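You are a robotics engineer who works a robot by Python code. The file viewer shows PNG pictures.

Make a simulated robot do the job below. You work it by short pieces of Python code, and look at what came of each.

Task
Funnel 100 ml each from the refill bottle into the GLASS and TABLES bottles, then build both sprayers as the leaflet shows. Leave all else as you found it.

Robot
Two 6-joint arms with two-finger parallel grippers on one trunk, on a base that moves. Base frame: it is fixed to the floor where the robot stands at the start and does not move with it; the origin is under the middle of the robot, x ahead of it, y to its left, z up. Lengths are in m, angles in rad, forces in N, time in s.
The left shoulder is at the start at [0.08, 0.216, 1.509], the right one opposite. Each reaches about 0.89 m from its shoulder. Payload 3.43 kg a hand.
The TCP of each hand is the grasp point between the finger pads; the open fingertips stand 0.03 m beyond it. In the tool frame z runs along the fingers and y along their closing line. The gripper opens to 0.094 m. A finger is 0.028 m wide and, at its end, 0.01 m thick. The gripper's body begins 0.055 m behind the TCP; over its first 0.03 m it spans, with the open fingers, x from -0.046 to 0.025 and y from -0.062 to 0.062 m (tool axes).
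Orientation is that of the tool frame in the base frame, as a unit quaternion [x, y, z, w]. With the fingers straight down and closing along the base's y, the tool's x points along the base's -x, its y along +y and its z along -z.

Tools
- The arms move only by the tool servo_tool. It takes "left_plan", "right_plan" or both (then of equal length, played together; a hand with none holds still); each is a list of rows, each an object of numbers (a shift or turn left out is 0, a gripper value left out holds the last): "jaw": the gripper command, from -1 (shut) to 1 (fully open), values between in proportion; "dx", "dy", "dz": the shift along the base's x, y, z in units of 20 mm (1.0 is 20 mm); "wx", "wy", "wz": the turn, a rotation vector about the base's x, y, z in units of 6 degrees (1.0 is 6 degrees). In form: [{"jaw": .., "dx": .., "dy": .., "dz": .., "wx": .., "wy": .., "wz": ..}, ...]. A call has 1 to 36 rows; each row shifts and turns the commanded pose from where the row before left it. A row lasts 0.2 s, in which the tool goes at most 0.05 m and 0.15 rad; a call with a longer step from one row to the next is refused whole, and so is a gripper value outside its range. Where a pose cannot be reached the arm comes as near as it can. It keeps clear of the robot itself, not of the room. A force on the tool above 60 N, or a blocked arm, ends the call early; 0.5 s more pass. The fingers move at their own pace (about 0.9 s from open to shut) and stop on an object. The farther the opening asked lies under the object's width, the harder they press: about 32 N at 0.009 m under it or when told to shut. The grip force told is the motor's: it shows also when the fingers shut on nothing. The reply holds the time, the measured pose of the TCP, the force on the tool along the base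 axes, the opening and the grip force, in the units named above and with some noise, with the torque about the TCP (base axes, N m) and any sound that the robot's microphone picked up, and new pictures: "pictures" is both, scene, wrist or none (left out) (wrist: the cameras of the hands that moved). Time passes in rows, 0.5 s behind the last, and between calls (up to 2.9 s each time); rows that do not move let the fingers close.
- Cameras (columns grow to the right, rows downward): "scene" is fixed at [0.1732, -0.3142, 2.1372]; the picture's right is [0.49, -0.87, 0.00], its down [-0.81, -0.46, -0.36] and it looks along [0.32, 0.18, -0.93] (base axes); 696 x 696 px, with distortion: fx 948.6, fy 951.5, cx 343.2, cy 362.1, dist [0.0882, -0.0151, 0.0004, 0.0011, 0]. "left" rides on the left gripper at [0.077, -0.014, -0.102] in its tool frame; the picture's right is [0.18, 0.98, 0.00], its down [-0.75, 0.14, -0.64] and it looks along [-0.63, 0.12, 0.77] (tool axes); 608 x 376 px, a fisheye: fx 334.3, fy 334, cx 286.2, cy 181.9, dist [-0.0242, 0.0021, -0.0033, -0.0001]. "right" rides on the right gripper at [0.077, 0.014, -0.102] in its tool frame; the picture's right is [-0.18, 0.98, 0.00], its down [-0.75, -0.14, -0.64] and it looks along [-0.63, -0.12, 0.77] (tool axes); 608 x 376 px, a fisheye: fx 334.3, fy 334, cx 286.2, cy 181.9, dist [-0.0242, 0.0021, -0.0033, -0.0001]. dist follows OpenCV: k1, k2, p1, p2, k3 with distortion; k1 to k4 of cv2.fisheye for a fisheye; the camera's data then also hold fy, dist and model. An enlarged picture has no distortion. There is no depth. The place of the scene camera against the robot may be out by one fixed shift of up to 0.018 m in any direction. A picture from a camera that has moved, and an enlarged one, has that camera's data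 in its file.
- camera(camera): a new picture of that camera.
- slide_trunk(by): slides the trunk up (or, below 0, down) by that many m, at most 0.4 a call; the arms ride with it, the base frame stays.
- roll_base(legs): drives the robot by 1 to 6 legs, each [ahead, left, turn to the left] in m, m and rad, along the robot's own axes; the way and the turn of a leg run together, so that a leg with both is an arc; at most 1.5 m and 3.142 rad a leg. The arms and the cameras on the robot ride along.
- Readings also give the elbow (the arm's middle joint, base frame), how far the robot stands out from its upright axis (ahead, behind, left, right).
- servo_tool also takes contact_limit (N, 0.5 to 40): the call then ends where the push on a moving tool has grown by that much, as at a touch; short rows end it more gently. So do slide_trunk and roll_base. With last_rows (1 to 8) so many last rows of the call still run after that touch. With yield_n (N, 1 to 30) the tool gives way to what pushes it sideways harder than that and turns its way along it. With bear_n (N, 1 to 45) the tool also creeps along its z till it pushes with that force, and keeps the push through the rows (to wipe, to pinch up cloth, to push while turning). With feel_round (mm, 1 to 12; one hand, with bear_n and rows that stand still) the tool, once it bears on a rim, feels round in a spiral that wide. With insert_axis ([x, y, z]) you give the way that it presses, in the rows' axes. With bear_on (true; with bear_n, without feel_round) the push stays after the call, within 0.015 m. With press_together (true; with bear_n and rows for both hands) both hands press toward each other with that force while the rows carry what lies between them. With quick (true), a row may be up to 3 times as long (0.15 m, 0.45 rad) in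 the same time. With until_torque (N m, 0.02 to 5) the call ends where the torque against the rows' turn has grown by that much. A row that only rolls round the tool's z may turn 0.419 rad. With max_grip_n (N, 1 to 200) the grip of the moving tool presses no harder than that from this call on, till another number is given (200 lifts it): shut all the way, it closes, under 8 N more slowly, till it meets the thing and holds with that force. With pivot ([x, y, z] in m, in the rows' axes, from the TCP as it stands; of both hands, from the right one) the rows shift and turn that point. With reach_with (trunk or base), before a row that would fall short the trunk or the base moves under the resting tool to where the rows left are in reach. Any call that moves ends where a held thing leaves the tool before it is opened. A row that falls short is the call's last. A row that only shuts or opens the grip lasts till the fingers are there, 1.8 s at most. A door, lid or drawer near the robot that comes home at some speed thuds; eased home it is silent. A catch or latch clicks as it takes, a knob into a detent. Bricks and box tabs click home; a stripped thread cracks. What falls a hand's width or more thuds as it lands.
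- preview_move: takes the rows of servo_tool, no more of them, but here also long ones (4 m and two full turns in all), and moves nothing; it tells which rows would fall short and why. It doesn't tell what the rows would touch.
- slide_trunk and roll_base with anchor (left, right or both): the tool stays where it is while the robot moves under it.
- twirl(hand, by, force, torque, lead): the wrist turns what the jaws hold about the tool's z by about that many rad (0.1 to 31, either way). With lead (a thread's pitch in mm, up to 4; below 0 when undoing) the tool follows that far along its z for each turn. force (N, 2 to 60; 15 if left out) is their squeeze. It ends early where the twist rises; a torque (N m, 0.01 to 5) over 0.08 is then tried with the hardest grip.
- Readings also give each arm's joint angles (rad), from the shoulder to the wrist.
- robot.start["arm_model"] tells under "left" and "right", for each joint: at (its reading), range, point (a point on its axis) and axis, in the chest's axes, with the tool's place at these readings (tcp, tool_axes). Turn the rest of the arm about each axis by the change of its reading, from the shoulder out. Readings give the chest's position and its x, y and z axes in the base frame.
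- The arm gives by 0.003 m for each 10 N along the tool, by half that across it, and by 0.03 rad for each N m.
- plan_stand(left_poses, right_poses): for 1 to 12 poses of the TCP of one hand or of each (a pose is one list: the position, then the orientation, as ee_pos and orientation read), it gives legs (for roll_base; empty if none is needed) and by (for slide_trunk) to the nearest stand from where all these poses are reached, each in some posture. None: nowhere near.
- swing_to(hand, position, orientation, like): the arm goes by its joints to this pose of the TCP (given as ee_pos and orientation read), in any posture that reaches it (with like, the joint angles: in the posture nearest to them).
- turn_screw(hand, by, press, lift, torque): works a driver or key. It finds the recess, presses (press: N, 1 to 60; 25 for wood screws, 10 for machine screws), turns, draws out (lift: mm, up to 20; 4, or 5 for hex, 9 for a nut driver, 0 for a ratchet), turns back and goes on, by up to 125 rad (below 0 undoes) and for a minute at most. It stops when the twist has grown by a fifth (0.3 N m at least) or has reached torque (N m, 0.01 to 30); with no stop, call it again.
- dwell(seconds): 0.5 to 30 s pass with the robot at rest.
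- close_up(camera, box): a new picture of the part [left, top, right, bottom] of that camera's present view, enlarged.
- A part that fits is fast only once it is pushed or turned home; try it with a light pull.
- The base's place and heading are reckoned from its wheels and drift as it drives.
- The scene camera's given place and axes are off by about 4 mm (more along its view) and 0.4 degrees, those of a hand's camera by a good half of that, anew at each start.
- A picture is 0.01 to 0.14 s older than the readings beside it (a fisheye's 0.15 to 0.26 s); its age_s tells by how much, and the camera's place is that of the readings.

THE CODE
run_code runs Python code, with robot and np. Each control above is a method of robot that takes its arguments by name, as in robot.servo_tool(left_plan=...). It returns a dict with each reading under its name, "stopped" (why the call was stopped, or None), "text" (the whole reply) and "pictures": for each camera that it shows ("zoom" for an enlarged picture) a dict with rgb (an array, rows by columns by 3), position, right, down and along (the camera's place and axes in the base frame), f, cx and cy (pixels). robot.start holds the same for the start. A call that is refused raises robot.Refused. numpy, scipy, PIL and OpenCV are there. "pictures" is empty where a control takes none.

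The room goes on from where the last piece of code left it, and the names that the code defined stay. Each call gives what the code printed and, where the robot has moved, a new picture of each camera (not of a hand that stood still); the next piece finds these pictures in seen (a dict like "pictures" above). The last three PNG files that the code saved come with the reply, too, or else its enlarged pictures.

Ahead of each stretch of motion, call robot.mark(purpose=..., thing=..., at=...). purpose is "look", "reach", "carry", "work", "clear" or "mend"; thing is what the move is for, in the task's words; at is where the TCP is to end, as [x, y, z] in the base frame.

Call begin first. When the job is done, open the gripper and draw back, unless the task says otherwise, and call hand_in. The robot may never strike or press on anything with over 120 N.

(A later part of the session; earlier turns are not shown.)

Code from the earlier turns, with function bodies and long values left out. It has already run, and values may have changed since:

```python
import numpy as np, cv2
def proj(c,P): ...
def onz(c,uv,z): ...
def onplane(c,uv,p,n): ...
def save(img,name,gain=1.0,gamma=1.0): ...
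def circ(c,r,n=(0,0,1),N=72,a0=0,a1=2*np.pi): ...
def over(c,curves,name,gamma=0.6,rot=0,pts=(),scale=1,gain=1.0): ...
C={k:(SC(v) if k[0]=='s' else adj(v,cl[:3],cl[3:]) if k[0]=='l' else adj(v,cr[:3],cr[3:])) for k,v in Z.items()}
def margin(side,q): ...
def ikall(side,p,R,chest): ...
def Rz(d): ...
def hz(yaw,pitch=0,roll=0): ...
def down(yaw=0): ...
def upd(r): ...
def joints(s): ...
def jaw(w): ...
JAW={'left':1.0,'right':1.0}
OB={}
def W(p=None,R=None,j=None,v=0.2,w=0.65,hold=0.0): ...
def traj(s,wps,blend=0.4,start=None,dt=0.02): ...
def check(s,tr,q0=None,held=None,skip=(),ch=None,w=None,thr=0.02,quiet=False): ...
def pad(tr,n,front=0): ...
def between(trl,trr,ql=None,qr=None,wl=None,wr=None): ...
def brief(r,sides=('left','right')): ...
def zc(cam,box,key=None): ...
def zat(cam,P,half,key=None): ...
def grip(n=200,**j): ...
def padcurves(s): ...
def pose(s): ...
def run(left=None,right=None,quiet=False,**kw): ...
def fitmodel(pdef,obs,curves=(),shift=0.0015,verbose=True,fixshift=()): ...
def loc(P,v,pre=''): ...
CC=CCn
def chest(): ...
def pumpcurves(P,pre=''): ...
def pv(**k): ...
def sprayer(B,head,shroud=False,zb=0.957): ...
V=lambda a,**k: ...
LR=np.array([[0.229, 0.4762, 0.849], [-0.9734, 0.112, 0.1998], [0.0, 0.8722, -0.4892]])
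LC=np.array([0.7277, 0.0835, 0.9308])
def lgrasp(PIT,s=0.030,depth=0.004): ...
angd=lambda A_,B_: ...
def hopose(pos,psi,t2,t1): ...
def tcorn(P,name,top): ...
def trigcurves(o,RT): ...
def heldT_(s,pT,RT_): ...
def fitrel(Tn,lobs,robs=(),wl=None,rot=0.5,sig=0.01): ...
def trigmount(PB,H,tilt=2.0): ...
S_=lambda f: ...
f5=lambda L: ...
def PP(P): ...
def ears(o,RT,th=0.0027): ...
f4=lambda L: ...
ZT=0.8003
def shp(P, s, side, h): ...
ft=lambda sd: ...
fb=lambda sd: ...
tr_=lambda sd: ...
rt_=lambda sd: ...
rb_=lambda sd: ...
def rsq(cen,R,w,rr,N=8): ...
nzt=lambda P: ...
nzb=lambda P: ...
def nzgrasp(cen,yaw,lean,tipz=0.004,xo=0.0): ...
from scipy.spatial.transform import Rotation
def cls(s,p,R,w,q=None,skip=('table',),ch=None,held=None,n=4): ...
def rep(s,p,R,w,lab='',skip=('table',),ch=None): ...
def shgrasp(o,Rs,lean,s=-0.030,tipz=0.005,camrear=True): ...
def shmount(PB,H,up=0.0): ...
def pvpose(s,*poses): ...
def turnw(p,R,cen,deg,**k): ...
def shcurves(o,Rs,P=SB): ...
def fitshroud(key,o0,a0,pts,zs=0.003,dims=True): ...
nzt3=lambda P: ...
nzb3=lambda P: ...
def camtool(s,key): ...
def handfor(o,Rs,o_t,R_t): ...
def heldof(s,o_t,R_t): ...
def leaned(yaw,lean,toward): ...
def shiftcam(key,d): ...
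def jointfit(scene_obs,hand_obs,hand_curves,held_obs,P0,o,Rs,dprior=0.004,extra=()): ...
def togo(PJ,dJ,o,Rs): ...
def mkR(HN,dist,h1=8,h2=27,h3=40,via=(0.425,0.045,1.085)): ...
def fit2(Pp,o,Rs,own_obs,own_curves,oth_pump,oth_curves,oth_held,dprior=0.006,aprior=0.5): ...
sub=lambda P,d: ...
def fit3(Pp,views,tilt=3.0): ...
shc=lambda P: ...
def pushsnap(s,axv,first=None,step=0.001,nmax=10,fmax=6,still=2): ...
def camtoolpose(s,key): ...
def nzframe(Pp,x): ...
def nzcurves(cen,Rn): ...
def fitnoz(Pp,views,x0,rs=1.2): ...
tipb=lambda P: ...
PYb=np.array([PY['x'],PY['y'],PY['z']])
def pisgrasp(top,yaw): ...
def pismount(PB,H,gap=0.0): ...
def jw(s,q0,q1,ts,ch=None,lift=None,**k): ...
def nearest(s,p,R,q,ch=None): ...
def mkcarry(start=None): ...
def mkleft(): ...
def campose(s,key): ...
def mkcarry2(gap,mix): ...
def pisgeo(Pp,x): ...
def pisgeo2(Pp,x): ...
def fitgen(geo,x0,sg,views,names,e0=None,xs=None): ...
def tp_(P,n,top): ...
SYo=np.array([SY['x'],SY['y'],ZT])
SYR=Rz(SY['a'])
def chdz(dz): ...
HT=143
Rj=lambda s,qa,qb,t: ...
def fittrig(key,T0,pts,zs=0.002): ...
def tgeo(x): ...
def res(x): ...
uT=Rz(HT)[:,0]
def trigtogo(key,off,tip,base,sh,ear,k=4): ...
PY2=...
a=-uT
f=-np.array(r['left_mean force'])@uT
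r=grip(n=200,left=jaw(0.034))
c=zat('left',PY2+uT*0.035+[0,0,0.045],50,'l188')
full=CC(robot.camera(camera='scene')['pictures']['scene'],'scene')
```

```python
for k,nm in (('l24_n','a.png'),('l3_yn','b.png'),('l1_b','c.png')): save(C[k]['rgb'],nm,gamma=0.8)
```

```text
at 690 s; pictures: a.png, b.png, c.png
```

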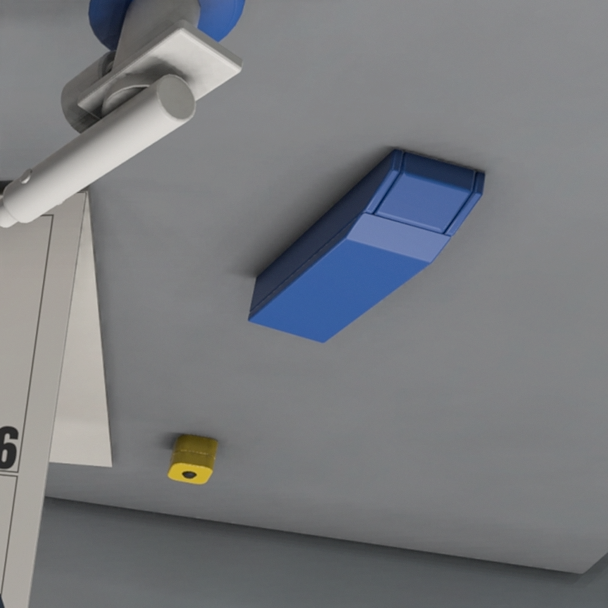

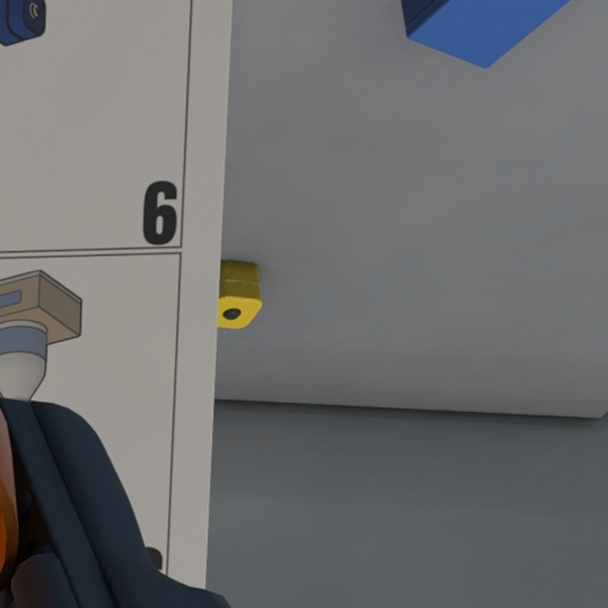

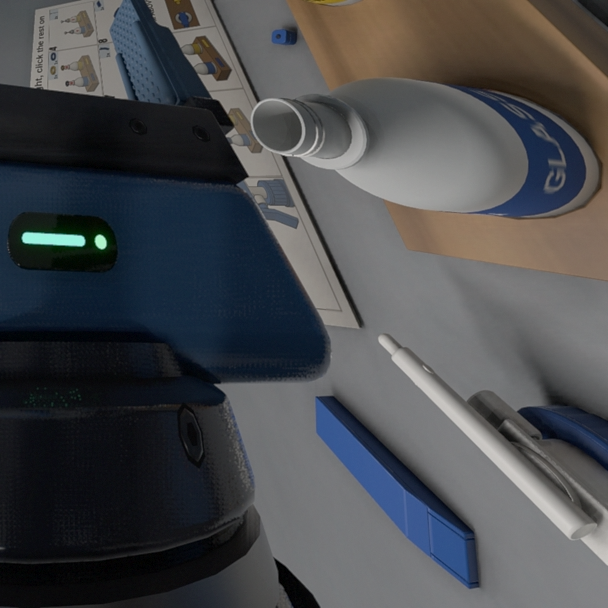

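```python
NY=fitmodel(dict(x=(0.757,0.01),y=(0.341,0.01),z=(ZT,0.0005),a=(0,30),w=(0.016,0.0002),r=(0.0044,0.0003),h=(0.0141,0.0003)),[('l130',lambda P:np.array([P['x'],P['y'],P['z']+0.0152]),(272,373)),('l24_n',lambda P:np.array([P['x'],P['y'],P['z']+0.0152]),(189,475))],
  [('l130',nzt3,[(216,374),(235,354),(280,349),(325,353),(335,363),(312,382),(285,389),(235,384)]),('l130',nzb3,[(236,290),(262,267),(290,261),(340,266),(356,274)]),('l24_n',nzt3,[(168,475),(176,463),(200,465),(213,471),(206,484),(180,482)])],shift=0.002)
print('base plate corner',np.round(onz(C['l24_n'],(112,466),ZT+0.002),4),np.round(onz(C['l24_n'],(89,192),ZT+0.002),4),'wall foot',np.round(onz(C['l24_n'],(300,531),ZT),3),np.round(onz(C['l24_n'],(582,573),ZT),3))
NYc=np.array([NY['x'],NY['y'],ZT])
def nzgrasp2(cen,yaw,lean,side=0,tipz=0.006,xo=0.0):
    R=down(yaw)@Rotation.from_rotvec([0,np.radians(-lean),0]).as_matrix(); R=Rotation.from_rotvec(np.cross([0,0,1.],Rz(yaw+90)[:,0])*np.radians(side)).as_matrix()@R
    tipc=np.r_[cen[:2],ZT+tipz]+R[:,0]*xo
    return tipc-R[:,2]*0.03,R
res_=[]
for k in (0,1,2,3):
  yaw=NY['a']+90*k
  for lean in (-35,-25,-15,0,15,25,35,45):
    for side in (-10,0,10):
        p,R=nzgrasp2(NYc,yaw,lean,side,0.004+0.014*abs(np.sin(np.radians(lean)))*0.5)
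        for dz in (-0.1,-0.17):
            sols=ikall('left',p,R,chdz(dz))
            if sols:
                cl=cls('left',p,R,0.03,sols[0],ch=chdz(dz),n=3); res_.append((cl[0][1],round(yaw),lean,side,dz,np.round(sols[0],2).tolist(),cl)); break
for x in sorted(res_,key=lambda t:-t[0])[:14]: print(x)
```

```text
{'x': (0.7564, 0.003), 'y': (0.3407, 0.0016), 'z': (0.8003, 0.0005), 'a': (5.754, 2.7056), 'w': (0.0162, 0.0002), 'r': (0.0044, 0.0003), 'h': (0.0142, 0.0002)}
shifts [[-0.1, -0.1, -0.4], [0.1, 0.1, -0.4]]
[('l130', (272, 373), [0.7, 0.7]), ('l24_n', (189, 475), [0.6, 0.4]), ('l130', 'curve', [-0.4, 0.4, 0.8, 1.3, 0.9, 0.1, 2.2, 1.2]), ('l130', 'curve', [0.2, -1.2, 1.1, -0.1, -0.5]), ('l24_n', 'curve', [-0.1, 0.4, 0.6, 0.4, 1.0, 0.9])]
base plate corner [0.7862 0.313  0.8023] [0.6031 0.27   0.8023] wall foot [0.818 0.401 0.8  ] [0.807 0.504 0.8  ]
(15, 276, 45, -10, -0.17, [0.51, 0.87, 0.0, 0.32, 0.78, -1.47, -2.26], [('fing/leafbase', 15), ('body/wall', 25), ('fing/wall', 41)])
(12, 96, -35, 10, -0.17, [0.47, 0.67, 0.0, 0.79, -2.51, 1.55, -2.04], [('fing/leafbase', 12), ('cam/leaflet', 26), ('body/wall', 27)])
(12, 276, 35, -10, -0.17, [0.47, 0.67, 0.0, 0.79, 0.63, -1.55, -2.04], [('fing/leafbase', 12), ('body/wall', 27), ('fing/wall', 41)])
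(10, 96, -35, 0, -0.17, [0.45, 0.89, 0.0, 0.37, 0.57, -1.5, 1.11], [('fing/leafbase', 10), ('body/wall', 16), ('fing/wall', 36)])
(10, 276, 35, 0, -0.17, [0.45, 0.89, 0.0, 0.37, 0.57, -1.5, -2.03], [('fing/leafbase', 10), ('body/wall', 16), ('fing/wall', 36)])
(9, 276, 25, -10, -0.1, [0.41, 0.67, 0.0, 0.6, 0.49, -1.29, -2.06], [('fing/leafbase', 9), ('body/wall', 30), ('fing/wall', 42)])
(7, 96, -25, 0, -0.17, [0.39, 0.74, 0.0, 0.72, 0.42, -1.59, 1.26], [('fing/leafbase', 7), ('body/wall', 16), ('cam/leaflet', 27)])
(7, 276, 15, -10, -0.1, [0.34, 0.58, 0.0, 0.82, 0.31, -1.3, -1.9], [('fing/leafbase', 7), ('body/wall', 32), ('body/leaflet', 32)])
(7, 276, 25, 0, -0.17, [0.39, 0.74, 0.0, 0.72, 0.42, -1.59, -1.88], [('fing/leafbase', 7), ('body/wall', 16), ('fing/wall', 36)])
(5, 96, -25, 10, -0.1, [0.41, 0.68, 0.0, 0.6, -2.65, 1.29, -2.06], [('cam/leaflet', 5), ('fing/leafbase', 9), ('body/wall', 30)])
(4, 96, -15, 0, -0.1, [0.33, 0.86, 0.0, 0.29, 0.27, -1.22, 1.24], [('fing/leafbase', 4), ('body/wall', 16), ('cam/leaflet', 25)])
(4, 276, 15, 0, -0.1, [0.33, 0.86, 0.0, 0.29, 0.27, -1.22, -1.9], [('fing/leafbase', 4), ('body/wall', 16), ('fing/wall', 37)])
(1, 6, 0, 10, -0.1, [0.29, 0.78, 0.0, 0.47, 0.18, -1.28, -0.24], [('fing/leafbase', 1), ('body/wall', 23), ('arm/leaflet', 26)])
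(1, 96, -15, 10, -0.1, [0.34, 0.58, 0.0, 0.82, 0.31, -1.3, 1.24], [('cam/leaflet', 1), ('fing/leafbase', 7), ('body/wall', 32)])
at 690 s; pictures: none, as the robot has not moved
```

```python
res_=[]
for k in (0,1,2,3):
  yaw=NY['a']+90*k
  for lean in (-25,-18,-12,12,18,25):
    for side in (-8,-4,0,4,8):
        p,R=nzgrasp2(NYc,yaw,lean,side,0.004+0.014*abs(np.sin(np.radians(lean)))*0.5)
        sols=ikall('left',p,R,chdz(-0.15))
        if sols:
            sols=sorted(sols,key=lambda q:abs(q[4])); cl=cls('left',p,R,0.03,sols[0],ch=chdz(-0.15),n=2,skip=('table','leafbase')); res_.append((cl[0][1],round(yaw),lean,side,np.round(sols[0],2).tolist(),cl))
for x in sorted(res_,key=lambda t:-t[0]+abs(t[3])*1.2)[:10]: print(x)
for lean in (12,18,24,30):
    for dz in (-0.1,-0.14,-0.18):
        rep('right',*shgrasp(SYo,SYR,lean,-0.036,0.004+0.014*np.sin(np.radians(lean))),0.042,f'shroud {lean} {dz}',ch=chdz(dz))
```

```text
(29, 276, 12, -8, [0.32, 0.55, 0.0, 1.03, 0.24, -1.5, -1.81], [('body/wall', 29), ('body/leaflet', 30)])
(28, 276, 18, -8, [0.36, 0.58, 0.0, 0.97, 0.34, -1.5, -1.87], [('body/wall', 28), ('body/leaflet', 39)])
(23, 276, 12, -4, [0.31, 0.62, 0.0, 0.93, 0.22, -1.53, -1.8], [('body/wall', 23), ('arm/leaflet', 35)])
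(23, 276, 18, -4, [0.35, 0.64, 0.0, 0.86, 0.32, -1.52, -1.85], [('body/wall', 23), ('fing/wall', 40)])
(27, 276, 25, -8, [0.41, 0.63, 0.0, 0.86, 0.46, -1.5, -1.94], [('body/wall', 27), ('fing/wall', 41)])
(22, 276, 25, -4, [0.4, 0.69, 0.0, 0.74, 0.44, -1.51, -1.93], [('body/wall', 22), ('fing/wall', 40)])
(16, 96, -25, 0, [0.39, 0.78, 0.0, 0.58, 0.42, -1.5, 1.22], [('body/wall', 16), ('cam/leaflet', 27)])
(16, 96, -18, 0, [0.35, 0.72, 0.0, 0.73, 0.3, -1.53, 1.3], [('body/wall', 16), ('cam/leaflet', 27)])
(16, 96, -12, 0, [0.31, 0.68, 0.0, 0.81, 0.21, -1.54, 1.35], [('body/wall', 16), ('cam/leaflet', 25)])
(16, 276, 12, 0, [0.31, 0.68, 0.0, 0.81, 0.21, -1.54, -1.79], [('body/wall', 16), ('arm/leaflet', 33)])
shroud 12 -0.1 right [ 0.825 -0.248  0.837] [([0.05, 0.9, 0.0, 0.22, -0.0, -0.91, 0.01], 0.18)] [('body/wall', 36), ('cam/holder', 37), ('body/holder', 47), ('fing/wall', 47)]
shroud 12 -0.14 right [ 0.825 -0.248  0.837] [([0.05, 0.72, 0.0, 0.71, -0.0, -1.23, 0.01], 0.68)] [('body/wall', 36), ('cam/holder', 37), ('body/holder', 47), ('fing/wall', 47)]
shroud 12 -0.18 right [ 0.825 -0.248  0.837] [([0.05, 0.69, 0.0, 0.9, -0.0, -1.38, 0.01], 0.63)] [('arm/refill', 23), ('body/wall', 36), ('cam/holder', 37), ('body/holder', 47)]
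shroud 18 -0.1 right [ 0.822 -0.247  0.837] [([0.05, 0.67, 0.0, 0.67, -0.0, -1.02, 0.01], 0.63)] [('cam/holder', 27), ('body/holder', 38), ('body/wall', 46), ('fing/wall', 48)]
shroud 18 -0.14 right [ 0.822 -0.247  0.837] [([0.05, 0.61, 0.0, 0.89, -0.0, -1.19, 0.01], 0.81)] [('cam/holder', 27), ('arm/refill', 33), ('body/holder', 38), ('body/wall', 46)]
shroud 18 -0.18 right [ 0.822 -0.247  0.837] [([0.05, 0.6, 0.0, 1.05, -0.0, -1.33, 0.01], 0.67)] [('arm/refill', 4), ('cam/holder', 27), ('body/holder', 38), ('body/wall', 46)]
shroud 24 -0.1 right [ 0.819 -0.247  0.837] [([0.05, 0.56, 0.0, 0.83, -0.0, -0.98, 0.01], 0.8)] [('cam/holder', 22), ('body/holder', 29), ('fing/holder', 42), ('arm/refill', 44)]
shroud 24 -0.14 right [ 0.819 -0.247  0.837] [([0.05, 0.53, 0.0, 1.02, -0.0, -1.13, 0.01], 0.88)] [('arm/refill', 17), ('cam/holder', 22), ('body/holder', 29), ('fing/holder', 42)]
shroud 24 -0.18 right [ 0.819 -0.247  0.837] [([0.05, 0.52, 0.0, 1.16, -0.0, -1.26, 0.01], 0.75)] [('arm/refill', -9), ('cam/holder', 22), ('body/holder', 29), ('fing/holder', 42)]
shroud 30 -0.1 right [ 0.816 -0.247  0.837] [([0.05, 0.48, 0.0, 0.94, -0.01, -0.89, 0.01], 0.9)] [('cam/holder', 19), ('body/holder', 20), ('arm/refill', 26), ('fing/holder', 33)]
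shroud 30 -0.14 right [ 0.816 -0.247  0.837] [([0.05, 0.45, 0.0, 1.11, -0.01, -1.04, 0.01], 0.97)] [('arm/refill', 0), ('cam/holder', 19), ('body/holder', 20), ('fing/holder', 33)]
shroud 30 -0.18 right [ 0.816 -0.247  0.837] [([0.05, 0.44, 0.0, 1.25, -0.01, -1.17, 0.01], 0.84)] [('arm/refill', -5), ('cam/holder', 19), ('body/holder', 20), ('fing/holder', 33)]
at 690 s; pictures: none, as the robot has not moved
```

```python
SLY=18; STZY=0.0085; SSY=-0.036
for H in (50,65,80,96.8,110):
    rep('right',*shgrasp(*shmount(PYb,H,0.032),SLY,SSY,STZY),0.026,f'H{H}',skip=('yspray','tables'))
for H in (140,143,146):
  for pit in (15,18,22):
    u=Rz(H)[:,0]; R=hz(H-180,pit,0); tipc=PYb+u*0.047+[0,0,0.0591]; p=tipc-R[:,2]*0.03; sols=ikall('left',p+u*0.03,R,chest())
    print(H,pit,[(np.round(q,2).tolist(),round(float(margin('left',q)),2)) for q in sols][:1],pvpose('left',(p+u*0.035,R),(p+u*0.02,R),(p,R))[:100],cls('left',p,R,0.016,sols[0],skip=('yspray',),n=2))
```

```text
H50 right [ 0.497 -0.007  1.076] [([-0.56, -0.09, 0.0, 2.2, 0.1, -1.81, -0.27], 0.2)] [('fing/bspray', 86), ('fing/glass', 124), ('body/bspray', 132), ('body/glass', 186)]
H65 right [ 0.498 -0.008  1.076] [([-0.51, -0.07, 0.0, 2.18, 0.19, -1.85, -0.55], 0.16)] [('fing/bspray', 88), ('fing/glass', 126), ('body/bspray', 140), ('cam/refill', 181)]
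H80 right [ 0.5   -0.009  1.076] [([-0.47, -0.03, 0.0, 2.14, 0.27, -1.9, -0.82], 0.1)] [('fing/bspray', 92), ('fing/glass', 130), ('body/bspray', 144), ('cam/refill', 167)]
H96.8 right [ 0.502 -0.009  1.076] [([-0.44, 0.02, 0.0, 2.09, 0.33, -1.98, -1.1], 0.03), ([-0.44, 0.02, 0.0, 2.09, -2.82, 1.98, 2.04], 0.03)] [('fing/bspray', 98), ('fing/glass', 134), ('body/bspray', 147), ('cam/refill', 163)]
H110 right none
140 15 [([-0.37, -0.76, 0.0, 2.0, -1.42, 0.32, 1.32], 0.39)] ok [('body/bspray', 41), ('fing/bspray', 43)]
140 18 [([-0.38, -0.76, 0.0, 2.04, 1.44, -0.3, -1.54], 0.39)] ok [('body/bspray', 41), ('fing/bspray', 43)]
140 22 [([-0.41, -0.76, 0.0, 2.1, 1.05, -0.31, -1.14], 0.39)] ok [('body/bspray', 41), ('fing/bspray', 43)]
143 15 [([-0.61, -0.76, 0.0, 2.0, -0.46, 0.08, 0.45], 0.39)] left hand would fall short: row 1 (row 1: the arm can't take that pose from this posture; short by 0 [('fing/tables', 46), ('body/bspray', 47)]
143 18 [([-0.61, -0.77, 0.0, 2.04, 1.0, -0.04, -1.01], 0.38)] left hand would fall short: row 1 (row 1: the arm can't take that pose from this posture; short by 0 [('fing/tables', 47), ('body/bspray', 47)]
143 22 [([-0.61, -0.77, 0.0, 2.1, 0.21, -0.14, -0.22], 0.38)] ok [('fing/tables', 48), ('body/bspray', 48)]
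146 15 [([-0.86, -0.76, 0.0, 2.0, -1.79, -0.26, 1.87], 0.39)] ok [('fing/tables', 46), ('fing/bspray', 52)]
146 18 [([-0.84, -0.76, 0.0, 2.04, -1.44, -0.24, 1.52], 0.39)] ok [('fing/tables', 47), ('fing/bspray', 52)]
146 22 [([-0.82, -0.77, 0.0, 2.1, -0.96, -0.26, 1.03], 0.38)] ok [('fing/tables', 48), ('fing/bspray', 52)]
at 690 s; pictures: scene
```

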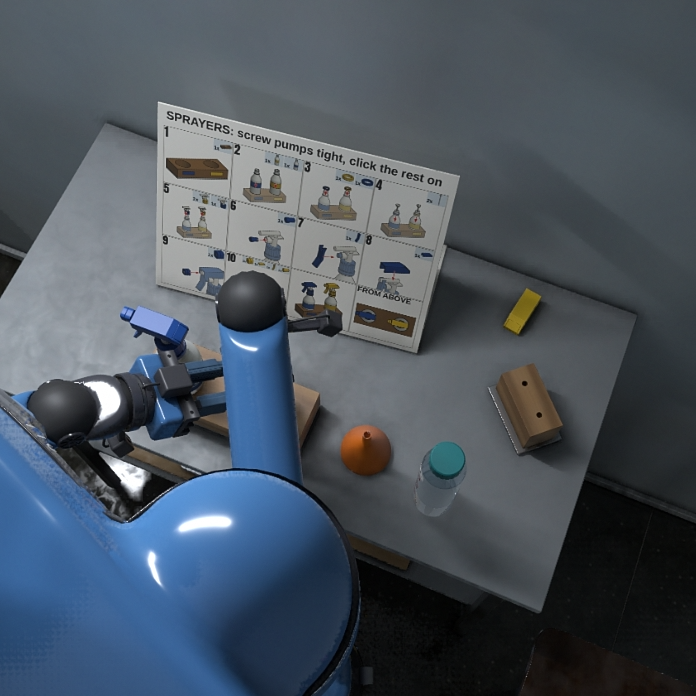

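```python
HS=85; HZ=147; DZ2=0.13; NL=-20
Pgy,Rgy=nzgrasp2(NYc,NY['a']+90,NL,3,0.0075); rep('left',Pgy,Rgy,0.03,'nozzle',skip=('leafbase',),ch=chdz(-DZ2))
Phy=Pgy+np.array([-0.012,0.052,0.045]); rep('left',Phy,Rgy,0.03,'hover low',skip=('leafbase',),ch=chdz(-DZ2))
for dz in np.linspace(0,DZ2,6): print(round(dz,3),cls('left',Phy+[0,0,DZ2-dz],Rgy,0.034,nearest('left',Phy,Rgy,[0.35,0.7,0,0.7,0.3,-1.5,1.3],chdz(-DZ2)),ch=chdz(-dz),n=3))
pl,Rl_=pose('left'); Pb1=pl+uT*0.036+[0,0,0.004]; qa=nearest('left',Pb1,Rl_,joints('left')); qb=nearest('left',Phy+[0,0,DZ2],Rgy,[0.35,0.7,0,0.7,0.3,-1.5,1.3]); print(np.round(qa,2),np.round(qb,2))
OB['yspray']=sprayer(PYb,HT,True)
for pts in ([(0.18,(0.43,0.075,1.085)),(0.42,(0.52,0.21,1.095)),(0.72,(0.64,0.375,1.06))],):
    ws=[W(np.array(P_),Rj('left',qa,qb,t),w=0.73) for t,P_ in pts]
    trl=traj('left',[W(Pb1,v=0.1)]+ws+[W(Phy+[0,0,DZ2],Rgy,j=jaw(0.034),v=0.15)],blend=0.35); check('left',trl[2:],q0=qa,thr=0.035)
    pr,Rr=pose('right'); axp=pr+Rr@np.array([-0.0035,0,0]); trr=traj('right',[W(pr,Rr,hold=1.4),turnw(pr,Rr,axp,HS-HT,w=0.55)],blend=0)
    n=max(len(trl),len(trr))-1; between(pad(trl,n)[2:],pad(trr,n)[2:],wr=0.035,ql=qa); print(pv(left=trl,right=trr),len(trl),len(trr))
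```

```text
nozzle left [0.754 0.351 0.836] [([0.36, 0.7, 0.0, 0.7, 0.35, -1.45, 1.25], 0.56), ([0.36, 0.7, 0.0, 0.7, -2.79, 1.45, -1.9], 0.07)] [('fing/table', 2), ('cam/leaflet', 18), ('body/wall', 21), ('fing/wall', 40)]
hover low left [0.742 0.403 0.881] [([0.46, 0.7, 0.0, 0.84, 0.34, -1.62, 1.21], 0.39), ([0.46, 0.7, 0.0, 0.84, -2.8, 1.62, -1.93], 0.07)] [('body/wall', 27), ('cam/leaflet', 29), ('fing/wall', 45), ('fing/table', 47)]
0.0 [('body/wall', 27), ('fing/wall', 43), ('cam/wall', 53)]
0.026 [('body/wall', 27), ('cam/leaflet', 43), ('fing/wall', 43)]
0.052 [('cam/leaflet', 26), ('body/wall', 27), ('fing/wall', 43)]
0.078 [('cam/leaflet', 23), ('body/wall', 27), ('fing/wall', 43)]
0.104 [('cam/leaflet', 25), ('body/wall', 27), ('fing/wall', 43)]
0.13 [('body/wall', 27), ('cam/leaflet', 29), ('fing/wall', 43)]
[-0.62 -0.72  0.    2.12  0.07 -0.35 -0.08] [ 0.46  0.7   0.    0.84  0.34 -1.62  1.21]
left rows 20 ikerr 0.0000@11 margin 0.10 max dq 0.23 q_end [ 0.46  0.7   0.    0.84  0.34 -1.62  1.21]
   near: [('fing', 'yspray', np.float64(8.1), 0), ('fing', 'bspray', np.float64(22.0), 6), ('body', 'wall', np.float64(26.8), 20)]
   between arms (np.float64(0.0171), 3, 'fing', 'body')
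ok 23 18
at 690 s; pictures: scene
```

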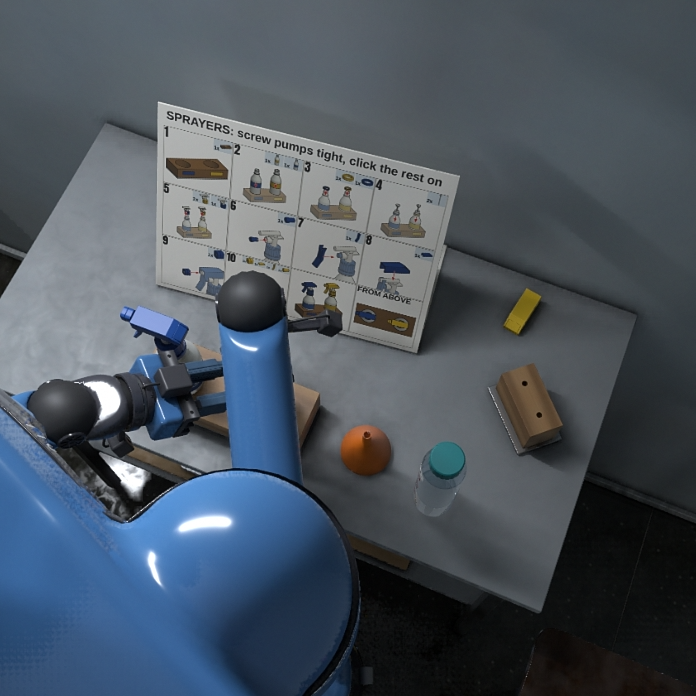

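```python
pts=[(0.18,(0.422,0.082,1.088)),(0.42,(0.515,0.21,1.103)),(0.72,(0.64,0.375,1.06))]
ws=[W(np.array(P_),Rj('left',qa,qb,t),w=0.73) for t,P_ in pts]
trl=traj('left',[W(Pb1,v=0.1)]+ws+[W(Phy+[0,0,DZ2],Rgy,j=jaw(0.034),v=0.15,hold=0.2)],blend=0.35); check('left',trl[2:],q0=qa,thr=0.035)
n=max(len(trl),len(trr))-1; between(pad(trl,n)[2:],pad(trr,n)[2:],wr=0.035,ql=qa); t=pv(left=trl,right=trr); print(t)
if t=='ok':
    robot.mark(purpose='reach',thing='yellow nozzle (left hand); turn the yellow sprayer (right hand)',at=list(map(float,Phy+[0,0,DZ2])))
    r=run(left=trl,right=trr); print(r.get('heard'),r.get('right_mean force'))
    c=zat('left',NYc+[0,0,0.007],30,'l189'); over(c,[nzt3(NY),nzb3(NY)],'a.png')
    pr,Rr=pose('right'); uS=Rz(HS)[:,0]; OB['yspray']=sprayer(PYb,HS,True)
    Pgsy,Rgsy=shgrasp(SYo,SYR,SLY,SSY,STZY); Phsy=Pgsy-Rgsy[:,2]*0.04+[0,0,DZ2]
    JAW['right']=jaw(0.06); Pb2=pr-uS*0.062+[0,0,0.015]; qa=nearest('right',Pb2,Rr,joints('right')); qb=nearest('right',Phsy,Rgsy,[0.05,0.6,0,0.9,0,-1.2,0])
    trr=traj('right',[W(Pb2,v=0.12),W(np.array([0.63,-0.16,1.045]),Rj('right',qa,qb,0.5),w=0.72),W(Phsy,Rgsy,j=jaw(0.044),hold=0.2)],blend=0.35); check('right',trr,thr=0.04); print(pv(right=trr),len(trr))
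```

```text
left rows 21 ikerr 0.0000@18 margin 0.08 max dq 0.23 q_end [ 0.46  0.7   0.    0.84  0.34 -1.62  1.21]
   near: [('fing', 'yspray', np.float64(8.1), 0), ('body', 'wall', np.float64(26.8), 20), ('fing', 'bspray', np.float64(27.4), 6)]
   between arms (np.float64(0.0233), 2, 'fing', 'body')
ok
left p [0.7456 0.4    1.0141] F [-0.3, 0.8, -0.3] T [0.0, 0.01, 0.0] w 0.0338 g 0.0 q [ 0.46  0.69  0.    0.87  0.35 -1.63  1.22]
right p [ 0.5028 -0.0054  0.9943] F [-0.7, 1.0, 0.2] T [0.01, -0.01, -0.03] w 0.035 g 12.6 q [-0.62  0.03  0.    1.84 -0.   -1.87 -0.86]
t 694.8 stopped: None | left joints allow a turn about the tool's z of: [4.189, -1.745] / right joints allow a turn about the tool's z of: [3.84, -2.094] | chest [0.1299, 0.0009, 1.5032]
   left err mm [ 0.3 -1.4  1.5] deg [ 0.05 -0.15  0.11]
   right err mm [2.1 1.3 0.9] deg [-0.07  0.08 -0.14]
None None
right rows 17 ikerr 0.0000@15 margin 0.09 max dq 0.14 q_end [ 0.05  0.55  0.    1.09 -0.   -1.33  0.01]
   near: [('fing', 'yspray', np.float64(9.5), 0), ('fing', 'tables', np.float64(14.0), 0), ('body', 'yspray', np.float64(21.7), 0)]
ok 18
at 695 s; pictures: scene, right, left, a.png
```

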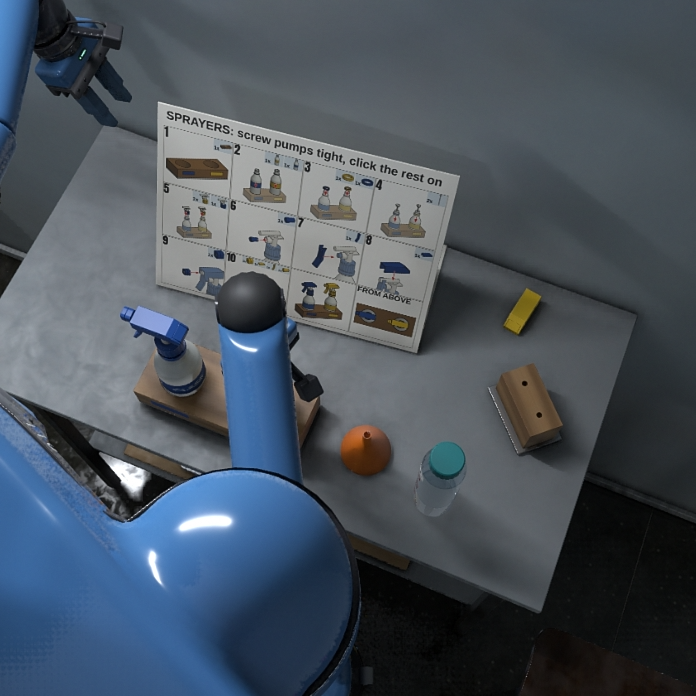

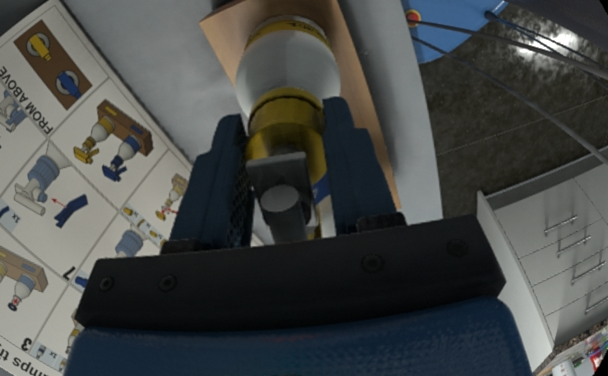

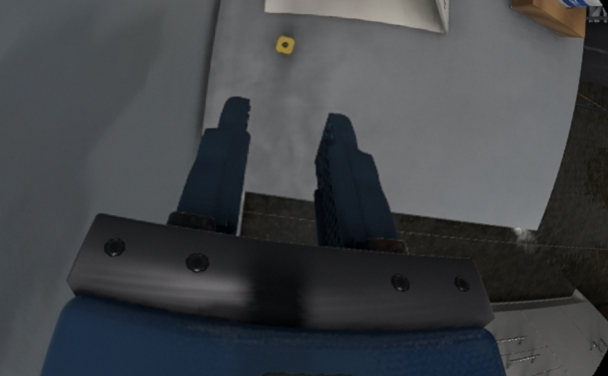

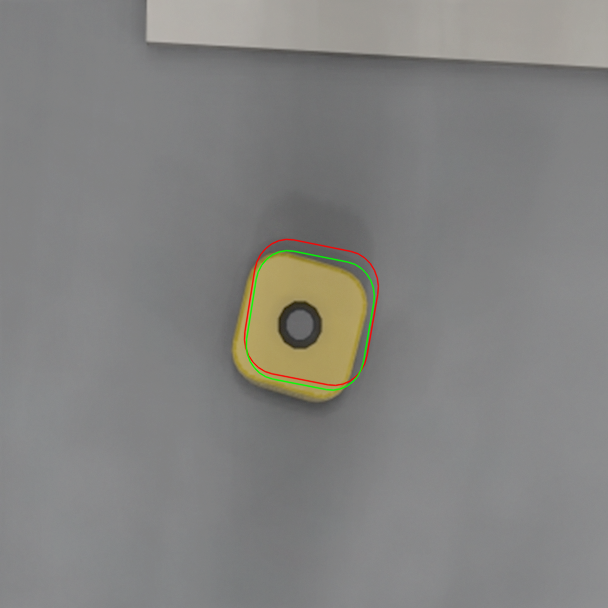

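```python
import inspect
print(pose('right'), pose('left'), JAW)
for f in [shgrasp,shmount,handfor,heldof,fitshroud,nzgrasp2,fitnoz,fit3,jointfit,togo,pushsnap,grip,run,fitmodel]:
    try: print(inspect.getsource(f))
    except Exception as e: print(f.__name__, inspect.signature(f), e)
```

```text
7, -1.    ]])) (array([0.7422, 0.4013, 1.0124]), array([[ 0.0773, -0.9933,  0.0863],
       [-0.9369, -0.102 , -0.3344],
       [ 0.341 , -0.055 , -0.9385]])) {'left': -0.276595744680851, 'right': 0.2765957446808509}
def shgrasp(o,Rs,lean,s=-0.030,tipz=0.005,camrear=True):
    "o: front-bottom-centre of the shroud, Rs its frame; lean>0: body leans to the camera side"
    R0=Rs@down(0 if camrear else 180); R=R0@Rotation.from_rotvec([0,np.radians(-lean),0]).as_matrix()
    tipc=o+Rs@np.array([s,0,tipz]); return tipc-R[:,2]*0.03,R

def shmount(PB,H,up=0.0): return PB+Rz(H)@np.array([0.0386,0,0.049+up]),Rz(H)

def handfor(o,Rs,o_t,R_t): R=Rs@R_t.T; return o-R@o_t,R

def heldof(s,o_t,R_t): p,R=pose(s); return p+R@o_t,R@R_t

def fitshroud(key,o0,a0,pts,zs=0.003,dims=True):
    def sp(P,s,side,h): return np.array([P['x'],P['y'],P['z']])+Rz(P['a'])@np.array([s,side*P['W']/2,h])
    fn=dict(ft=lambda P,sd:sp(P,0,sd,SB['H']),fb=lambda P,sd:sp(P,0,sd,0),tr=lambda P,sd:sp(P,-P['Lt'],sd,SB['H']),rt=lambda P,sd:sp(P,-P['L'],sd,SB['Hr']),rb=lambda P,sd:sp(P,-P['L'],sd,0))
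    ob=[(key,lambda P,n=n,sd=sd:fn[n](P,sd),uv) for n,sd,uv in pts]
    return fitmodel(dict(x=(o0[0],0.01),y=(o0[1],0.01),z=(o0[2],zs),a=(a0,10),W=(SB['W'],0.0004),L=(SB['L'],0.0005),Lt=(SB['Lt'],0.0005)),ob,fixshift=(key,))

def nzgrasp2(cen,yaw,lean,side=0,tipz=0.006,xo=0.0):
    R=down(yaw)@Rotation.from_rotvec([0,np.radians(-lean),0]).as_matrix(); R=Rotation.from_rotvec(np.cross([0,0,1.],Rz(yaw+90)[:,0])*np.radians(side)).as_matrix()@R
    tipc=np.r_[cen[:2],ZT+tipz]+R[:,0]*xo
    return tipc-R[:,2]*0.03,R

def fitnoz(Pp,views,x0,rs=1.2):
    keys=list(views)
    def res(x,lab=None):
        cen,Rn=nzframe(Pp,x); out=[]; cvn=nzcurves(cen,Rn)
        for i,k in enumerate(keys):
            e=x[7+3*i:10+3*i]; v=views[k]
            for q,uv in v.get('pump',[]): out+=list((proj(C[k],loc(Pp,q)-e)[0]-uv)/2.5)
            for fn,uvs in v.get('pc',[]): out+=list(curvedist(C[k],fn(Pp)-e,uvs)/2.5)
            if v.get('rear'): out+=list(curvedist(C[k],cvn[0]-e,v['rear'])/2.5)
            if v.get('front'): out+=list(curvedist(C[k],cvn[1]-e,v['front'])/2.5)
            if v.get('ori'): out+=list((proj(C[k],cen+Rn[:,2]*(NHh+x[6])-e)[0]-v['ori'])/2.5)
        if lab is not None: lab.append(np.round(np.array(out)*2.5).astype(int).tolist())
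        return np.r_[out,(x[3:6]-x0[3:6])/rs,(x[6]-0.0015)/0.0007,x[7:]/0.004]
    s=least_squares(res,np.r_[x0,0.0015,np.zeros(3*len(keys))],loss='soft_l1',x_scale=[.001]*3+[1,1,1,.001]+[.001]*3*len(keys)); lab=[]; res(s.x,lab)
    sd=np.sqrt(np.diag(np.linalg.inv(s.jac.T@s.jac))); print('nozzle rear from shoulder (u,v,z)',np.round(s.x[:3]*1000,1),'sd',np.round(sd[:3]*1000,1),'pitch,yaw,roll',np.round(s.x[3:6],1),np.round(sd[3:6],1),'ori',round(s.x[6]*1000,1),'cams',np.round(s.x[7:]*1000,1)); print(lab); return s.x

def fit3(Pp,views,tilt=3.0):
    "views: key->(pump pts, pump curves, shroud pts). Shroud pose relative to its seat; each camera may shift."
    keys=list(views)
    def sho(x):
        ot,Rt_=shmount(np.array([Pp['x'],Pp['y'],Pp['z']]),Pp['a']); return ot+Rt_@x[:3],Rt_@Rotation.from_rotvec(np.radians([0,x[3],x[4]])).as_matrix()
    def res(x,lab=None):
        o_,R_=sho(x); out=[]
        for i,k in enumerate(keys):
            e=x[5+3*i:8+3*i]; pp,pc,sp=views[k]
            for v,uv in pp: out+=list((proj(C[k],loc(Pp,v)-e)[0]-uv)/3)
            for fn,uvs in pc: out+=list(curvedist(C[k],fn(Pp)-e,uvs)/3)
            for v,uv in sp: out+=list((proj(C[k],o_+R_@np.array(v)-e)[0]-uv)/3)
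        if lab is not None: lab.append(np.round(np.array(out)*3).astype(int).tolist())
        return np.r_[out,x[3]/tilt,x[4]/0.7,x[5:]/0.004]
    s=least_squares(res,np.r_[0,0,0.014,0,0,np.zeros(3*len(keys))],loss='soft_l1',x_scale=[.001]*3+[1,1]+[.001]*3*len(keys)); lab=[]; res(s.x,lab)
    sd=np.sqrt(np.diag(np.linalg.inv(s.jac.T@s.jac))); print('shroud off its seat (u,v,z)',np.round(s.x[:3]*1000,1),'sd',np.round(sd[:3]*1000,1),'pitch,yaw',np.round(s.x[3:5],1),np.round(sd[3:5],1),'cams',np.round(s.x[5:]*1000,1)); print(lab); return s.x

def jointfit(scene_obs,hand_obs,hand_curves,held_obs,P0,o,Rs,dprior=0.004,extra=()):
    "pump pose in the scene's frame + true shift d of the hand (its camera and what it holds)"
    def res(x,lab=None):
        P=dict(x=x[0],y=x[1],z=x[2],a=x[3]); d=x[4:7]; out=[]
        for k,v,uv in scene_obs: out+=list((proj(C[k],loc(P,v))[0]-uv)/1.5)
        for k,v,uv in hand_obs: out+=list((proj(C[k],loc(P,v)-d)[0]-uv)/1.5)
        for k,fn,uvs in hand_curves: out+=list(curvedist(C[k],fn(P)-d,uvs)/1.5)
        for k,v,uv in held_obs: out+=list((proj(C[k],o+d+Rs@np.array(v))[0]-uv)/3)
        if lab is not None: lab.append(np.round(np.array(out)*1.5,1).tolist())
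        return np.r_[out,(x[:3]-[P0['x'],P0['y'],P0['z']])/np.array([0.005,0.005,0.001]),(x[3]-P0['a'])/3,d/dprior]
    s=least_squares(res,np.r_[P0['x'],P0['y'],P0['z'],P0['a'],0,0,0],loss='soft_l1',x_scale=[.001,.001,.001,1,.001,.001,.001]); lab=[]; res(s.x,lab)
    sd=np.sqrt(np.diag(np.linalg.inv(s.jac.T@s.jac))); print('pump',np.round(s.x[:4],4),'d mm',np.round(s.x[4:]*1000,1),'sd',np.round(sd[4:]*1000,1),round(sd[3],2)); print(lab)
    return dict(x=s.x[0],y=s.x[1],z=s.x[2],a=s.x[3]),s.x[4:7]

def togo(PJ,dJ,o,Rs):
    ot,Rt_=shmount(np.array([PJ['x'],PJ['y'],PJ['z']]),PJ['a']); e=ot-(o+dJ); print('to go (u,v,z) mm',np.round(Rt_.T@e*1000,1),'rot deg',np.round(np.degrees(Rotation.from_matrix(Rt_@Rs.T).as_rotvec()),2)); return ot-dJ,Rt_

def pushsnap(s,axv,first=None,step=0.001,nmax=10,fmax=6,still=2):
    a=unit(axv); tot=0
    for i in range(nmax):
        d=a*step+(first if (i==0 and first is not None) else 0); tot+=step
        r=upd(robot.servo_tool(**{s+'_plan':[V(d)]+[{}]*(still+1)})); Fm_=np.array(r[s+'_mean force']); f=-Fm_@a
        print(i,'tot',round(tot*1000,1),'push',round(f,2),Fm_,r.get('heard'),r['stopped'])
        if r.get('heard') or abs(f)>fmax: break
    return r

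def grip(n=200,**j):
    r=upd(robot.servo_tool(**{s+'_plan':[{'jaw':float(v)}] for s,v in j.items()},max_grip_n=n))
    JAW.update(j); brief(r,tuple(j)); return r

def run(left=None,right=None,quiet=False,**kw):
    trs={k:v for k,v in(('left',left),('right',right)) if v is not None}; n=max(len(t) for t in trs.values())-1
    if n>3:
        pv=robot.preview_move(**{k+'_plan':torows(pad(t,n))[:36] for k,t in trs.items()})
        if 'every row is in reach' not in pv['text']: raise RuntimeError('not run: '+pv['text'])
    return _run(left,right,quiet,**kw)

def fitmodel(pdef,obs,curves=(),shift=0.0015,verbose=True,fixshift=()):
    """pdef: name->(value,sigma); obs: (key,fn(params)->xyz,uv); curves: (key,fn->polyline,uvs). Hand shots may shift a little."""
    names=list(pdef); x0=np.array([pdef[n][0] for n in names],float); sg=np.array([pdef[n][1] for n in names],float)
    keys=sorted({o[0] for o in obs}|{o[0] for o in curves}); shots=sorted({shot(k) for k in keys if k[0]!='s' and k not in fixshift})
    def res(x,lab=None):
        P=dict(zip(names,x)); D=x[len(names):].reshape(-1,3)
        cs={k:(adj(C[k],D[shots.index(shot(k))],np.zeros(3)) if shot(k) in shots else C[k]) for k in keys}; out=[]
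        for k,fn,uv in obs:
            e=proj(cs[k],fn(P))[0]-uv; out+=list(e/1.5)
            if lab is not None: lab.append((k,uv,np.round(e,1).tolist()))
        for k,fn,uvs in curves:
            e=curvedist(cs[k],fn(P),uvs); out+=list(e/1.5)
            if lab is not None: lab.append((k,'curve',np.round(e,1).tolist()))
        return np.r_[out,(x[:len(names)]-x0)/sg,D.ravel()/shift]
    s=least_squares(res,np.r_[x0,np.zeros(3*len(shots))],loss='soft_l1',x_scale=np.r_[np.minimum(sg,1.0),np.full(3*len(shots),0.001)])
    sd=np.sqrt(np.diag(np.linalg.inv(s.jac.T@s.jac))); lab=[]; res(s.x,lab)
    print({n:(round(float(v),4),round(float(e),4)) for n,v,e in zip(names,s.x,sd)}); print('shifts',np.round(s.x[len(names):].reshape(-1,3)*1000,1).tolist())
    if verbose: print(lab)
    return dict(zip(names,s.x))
at 695 s; pictures: none, as the robot has not moved
```

```python
print(pose('right')[0], joints('right'))
print(Phsy, Pgsy, Rgsy, DZ2)
print(len(trr), trr[0][0], trr[-1][0])
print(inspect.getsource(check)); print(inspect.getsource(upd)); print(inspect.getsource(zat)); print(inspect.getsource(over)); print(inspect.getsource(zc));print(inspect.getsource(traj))
for t in trr: print(np.round(t[0],3), t[2] if len(t)>2 else '')
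```

```text
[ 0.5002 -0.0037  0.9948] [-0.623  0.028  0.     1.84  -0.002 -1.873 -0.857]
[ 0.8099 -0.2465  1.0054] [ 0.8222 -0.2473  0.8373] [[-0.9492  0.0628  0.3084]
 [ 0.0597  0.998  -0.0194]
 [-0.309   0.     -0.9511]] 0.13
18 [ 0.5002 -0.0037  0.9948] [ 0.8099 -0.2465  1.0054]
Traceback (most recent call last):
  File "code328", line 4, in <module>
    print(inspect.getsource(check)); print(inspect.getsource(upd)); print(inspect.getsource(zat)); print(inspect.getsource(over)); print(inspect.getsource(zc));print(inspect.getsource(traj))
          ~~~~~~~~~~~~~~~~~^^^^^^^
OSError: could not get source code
at 695 s; pictures: none, as the robot has not moved
```

```python
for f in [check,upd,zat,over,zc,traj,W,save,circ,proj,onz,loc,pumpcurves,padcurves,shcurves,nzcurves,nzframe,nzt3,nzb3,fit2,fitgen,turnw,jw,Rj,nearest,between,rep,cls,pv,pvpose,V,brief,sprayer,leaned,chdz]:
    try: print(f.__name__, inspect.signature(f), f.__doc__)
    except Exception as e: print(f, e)
for t in trr: print(np.round(t[0],3), t[2] if len(t)>2 else '')
print(check('right',trr))
```

```text
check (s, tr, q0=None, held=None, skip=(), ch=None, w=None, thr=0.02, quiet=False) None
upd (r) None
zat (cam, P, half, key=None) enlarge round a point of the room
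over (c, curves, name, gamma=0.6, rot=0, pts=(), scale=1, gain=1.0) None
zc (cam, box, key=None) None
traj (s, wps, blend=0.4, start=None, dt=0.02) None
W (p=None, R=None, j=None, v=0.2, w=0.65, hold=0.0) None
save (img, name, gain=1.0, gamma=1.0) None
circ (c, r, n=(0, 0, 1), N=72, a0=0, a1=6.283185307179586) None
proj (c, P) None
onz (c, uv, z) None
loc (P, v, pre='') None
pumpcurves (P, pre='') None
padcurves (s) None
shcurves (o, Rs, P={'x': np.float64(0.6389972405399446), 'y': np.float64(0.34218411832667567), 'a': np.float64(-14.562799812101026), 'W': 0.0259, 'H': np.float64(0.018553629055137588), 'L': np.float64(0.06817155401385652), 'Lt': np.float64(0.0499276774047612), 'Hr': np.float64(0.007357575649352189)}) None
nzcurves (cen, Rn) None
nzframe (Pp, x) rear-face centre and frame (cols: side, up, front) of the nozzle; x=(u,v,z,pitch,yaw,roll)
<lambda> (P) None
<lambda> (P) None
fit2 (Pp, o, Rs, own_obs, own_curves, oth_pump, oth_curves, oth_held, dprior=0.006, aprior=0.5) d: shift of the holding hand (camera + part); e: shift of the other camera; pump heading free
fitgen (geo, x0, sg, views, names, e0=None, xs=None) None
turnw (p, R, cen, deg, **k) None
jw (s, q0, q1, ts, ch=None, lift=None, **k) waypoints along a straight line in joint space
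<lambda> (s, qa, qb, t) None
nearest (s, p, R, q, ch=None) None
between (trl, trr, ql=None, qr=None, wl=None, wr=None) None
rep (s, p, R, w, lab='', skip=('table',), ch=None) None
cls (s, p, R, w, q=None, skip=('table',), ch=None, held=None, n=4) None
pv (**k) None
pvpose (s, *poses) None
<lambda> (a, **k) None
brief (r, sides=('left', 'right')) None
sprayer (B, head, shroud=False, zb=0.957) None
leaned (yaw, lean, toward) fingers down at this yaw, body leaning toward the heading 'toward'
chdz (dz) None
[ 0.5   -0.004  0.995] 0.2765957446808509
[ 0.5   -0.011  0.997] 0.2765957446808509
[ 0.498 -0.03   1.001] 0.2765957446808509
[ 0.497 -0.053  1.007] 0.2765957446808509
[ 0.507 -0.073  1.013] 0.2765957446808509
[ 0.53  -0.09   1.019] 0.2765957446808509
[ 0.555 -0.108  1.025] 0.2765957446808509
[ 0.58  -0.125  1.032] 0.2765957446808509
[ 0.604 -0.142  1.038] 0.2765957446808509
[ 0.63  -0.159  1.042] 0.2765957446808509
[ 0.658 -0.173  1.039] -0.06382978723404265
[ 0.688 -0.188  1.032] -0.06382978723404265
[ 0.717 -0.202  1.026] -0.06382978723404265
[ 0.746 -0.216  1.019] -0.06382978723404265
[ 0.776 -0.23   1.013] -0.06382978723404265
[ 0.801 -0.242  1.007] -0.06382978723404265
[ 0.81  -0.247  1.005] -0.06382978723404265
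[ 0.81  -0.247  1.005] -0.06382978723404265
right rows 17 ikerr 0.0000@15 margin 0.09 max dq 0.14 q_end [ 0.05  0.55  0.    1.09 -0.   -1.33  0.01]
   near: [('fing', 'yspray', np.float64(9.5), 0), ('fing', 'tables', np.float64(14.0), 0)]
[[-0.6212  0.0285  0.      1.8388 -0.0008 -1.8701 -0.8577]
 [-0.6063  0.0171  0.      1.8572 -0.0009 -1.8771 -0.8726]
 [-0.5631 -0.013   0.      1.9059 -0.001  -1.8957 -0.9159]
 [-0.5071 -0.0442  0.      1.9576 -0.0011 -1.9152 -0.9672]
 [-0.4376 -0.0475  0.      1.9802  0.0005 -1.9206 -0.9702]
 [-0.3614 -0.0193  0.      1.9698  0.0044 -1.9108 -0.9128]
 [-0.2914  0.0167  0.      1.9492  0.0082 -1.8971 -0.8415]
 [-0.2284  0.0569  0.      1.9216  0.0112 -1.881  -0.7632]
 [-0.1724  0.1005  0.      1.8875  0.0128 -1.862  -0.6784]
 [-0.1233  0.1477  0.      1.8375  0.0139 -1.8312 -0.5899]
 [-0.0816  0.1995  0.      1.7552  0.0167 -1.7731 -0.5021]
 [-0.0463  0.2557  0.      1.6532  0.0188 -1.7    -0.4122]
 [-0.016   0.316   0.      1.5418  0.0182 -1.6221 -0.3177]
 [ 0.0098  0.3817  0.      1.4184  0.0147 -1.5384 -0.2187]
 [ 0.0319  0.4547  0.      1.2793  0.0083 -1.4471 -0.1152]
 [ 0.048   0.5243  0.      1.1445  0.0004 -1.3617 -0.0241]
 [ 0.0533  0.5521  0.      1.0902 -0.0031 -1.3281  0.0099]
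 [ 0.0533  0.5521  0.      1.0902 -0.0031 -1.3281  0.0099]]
at 695 s; pictures: none, as the robot has not moved
```

```python
robot.mark(purpose='clear',thing='yellow sprayer collar',at=[0.498,-0.03,1.001])
r=grip(n=200,right=jaw(0.06))
robot.mark(purpose='reach',thing='yellow shroud',at=list(map(float,Phsy)))
r=run(right=trr)
print(r.get('heard'),r['stopped'])
```

```text
right p [ 0.5031 -0.0053  0.9941] F [-0.5, 0.0, -0.6] T [0.03, -0.01, 0.02] w 0.0601 g 0.0 q [-0.62  0.03  0.    1.84 -0.   -1.87 -0.86]
t 695.5 stopped: None | right joints allow a turn about the tool's z of: [3.84, -2.094] | chest [0.13, 0.001, 1.5033]
right p [ 0.8123 -0.2494  1.0066] F [-0.7, 0.4, 0.4] T [-0.01, -0.06, 0.01] w 0.0439 g 0.1 q [ 0.06  0.55  0.    1.1   0.   -1.34  0.  ]
t 699.2 stopped: None | right joints allow a turn about the tool's z of: [2.967, -2.967] | chest [0.1299, 0.001, 1.5032]
   right err mm [-2.2 -3.   1.5] deg [ 0.12 -0.09  0.08]
None None
at 699 s; pictures: scene, right
```

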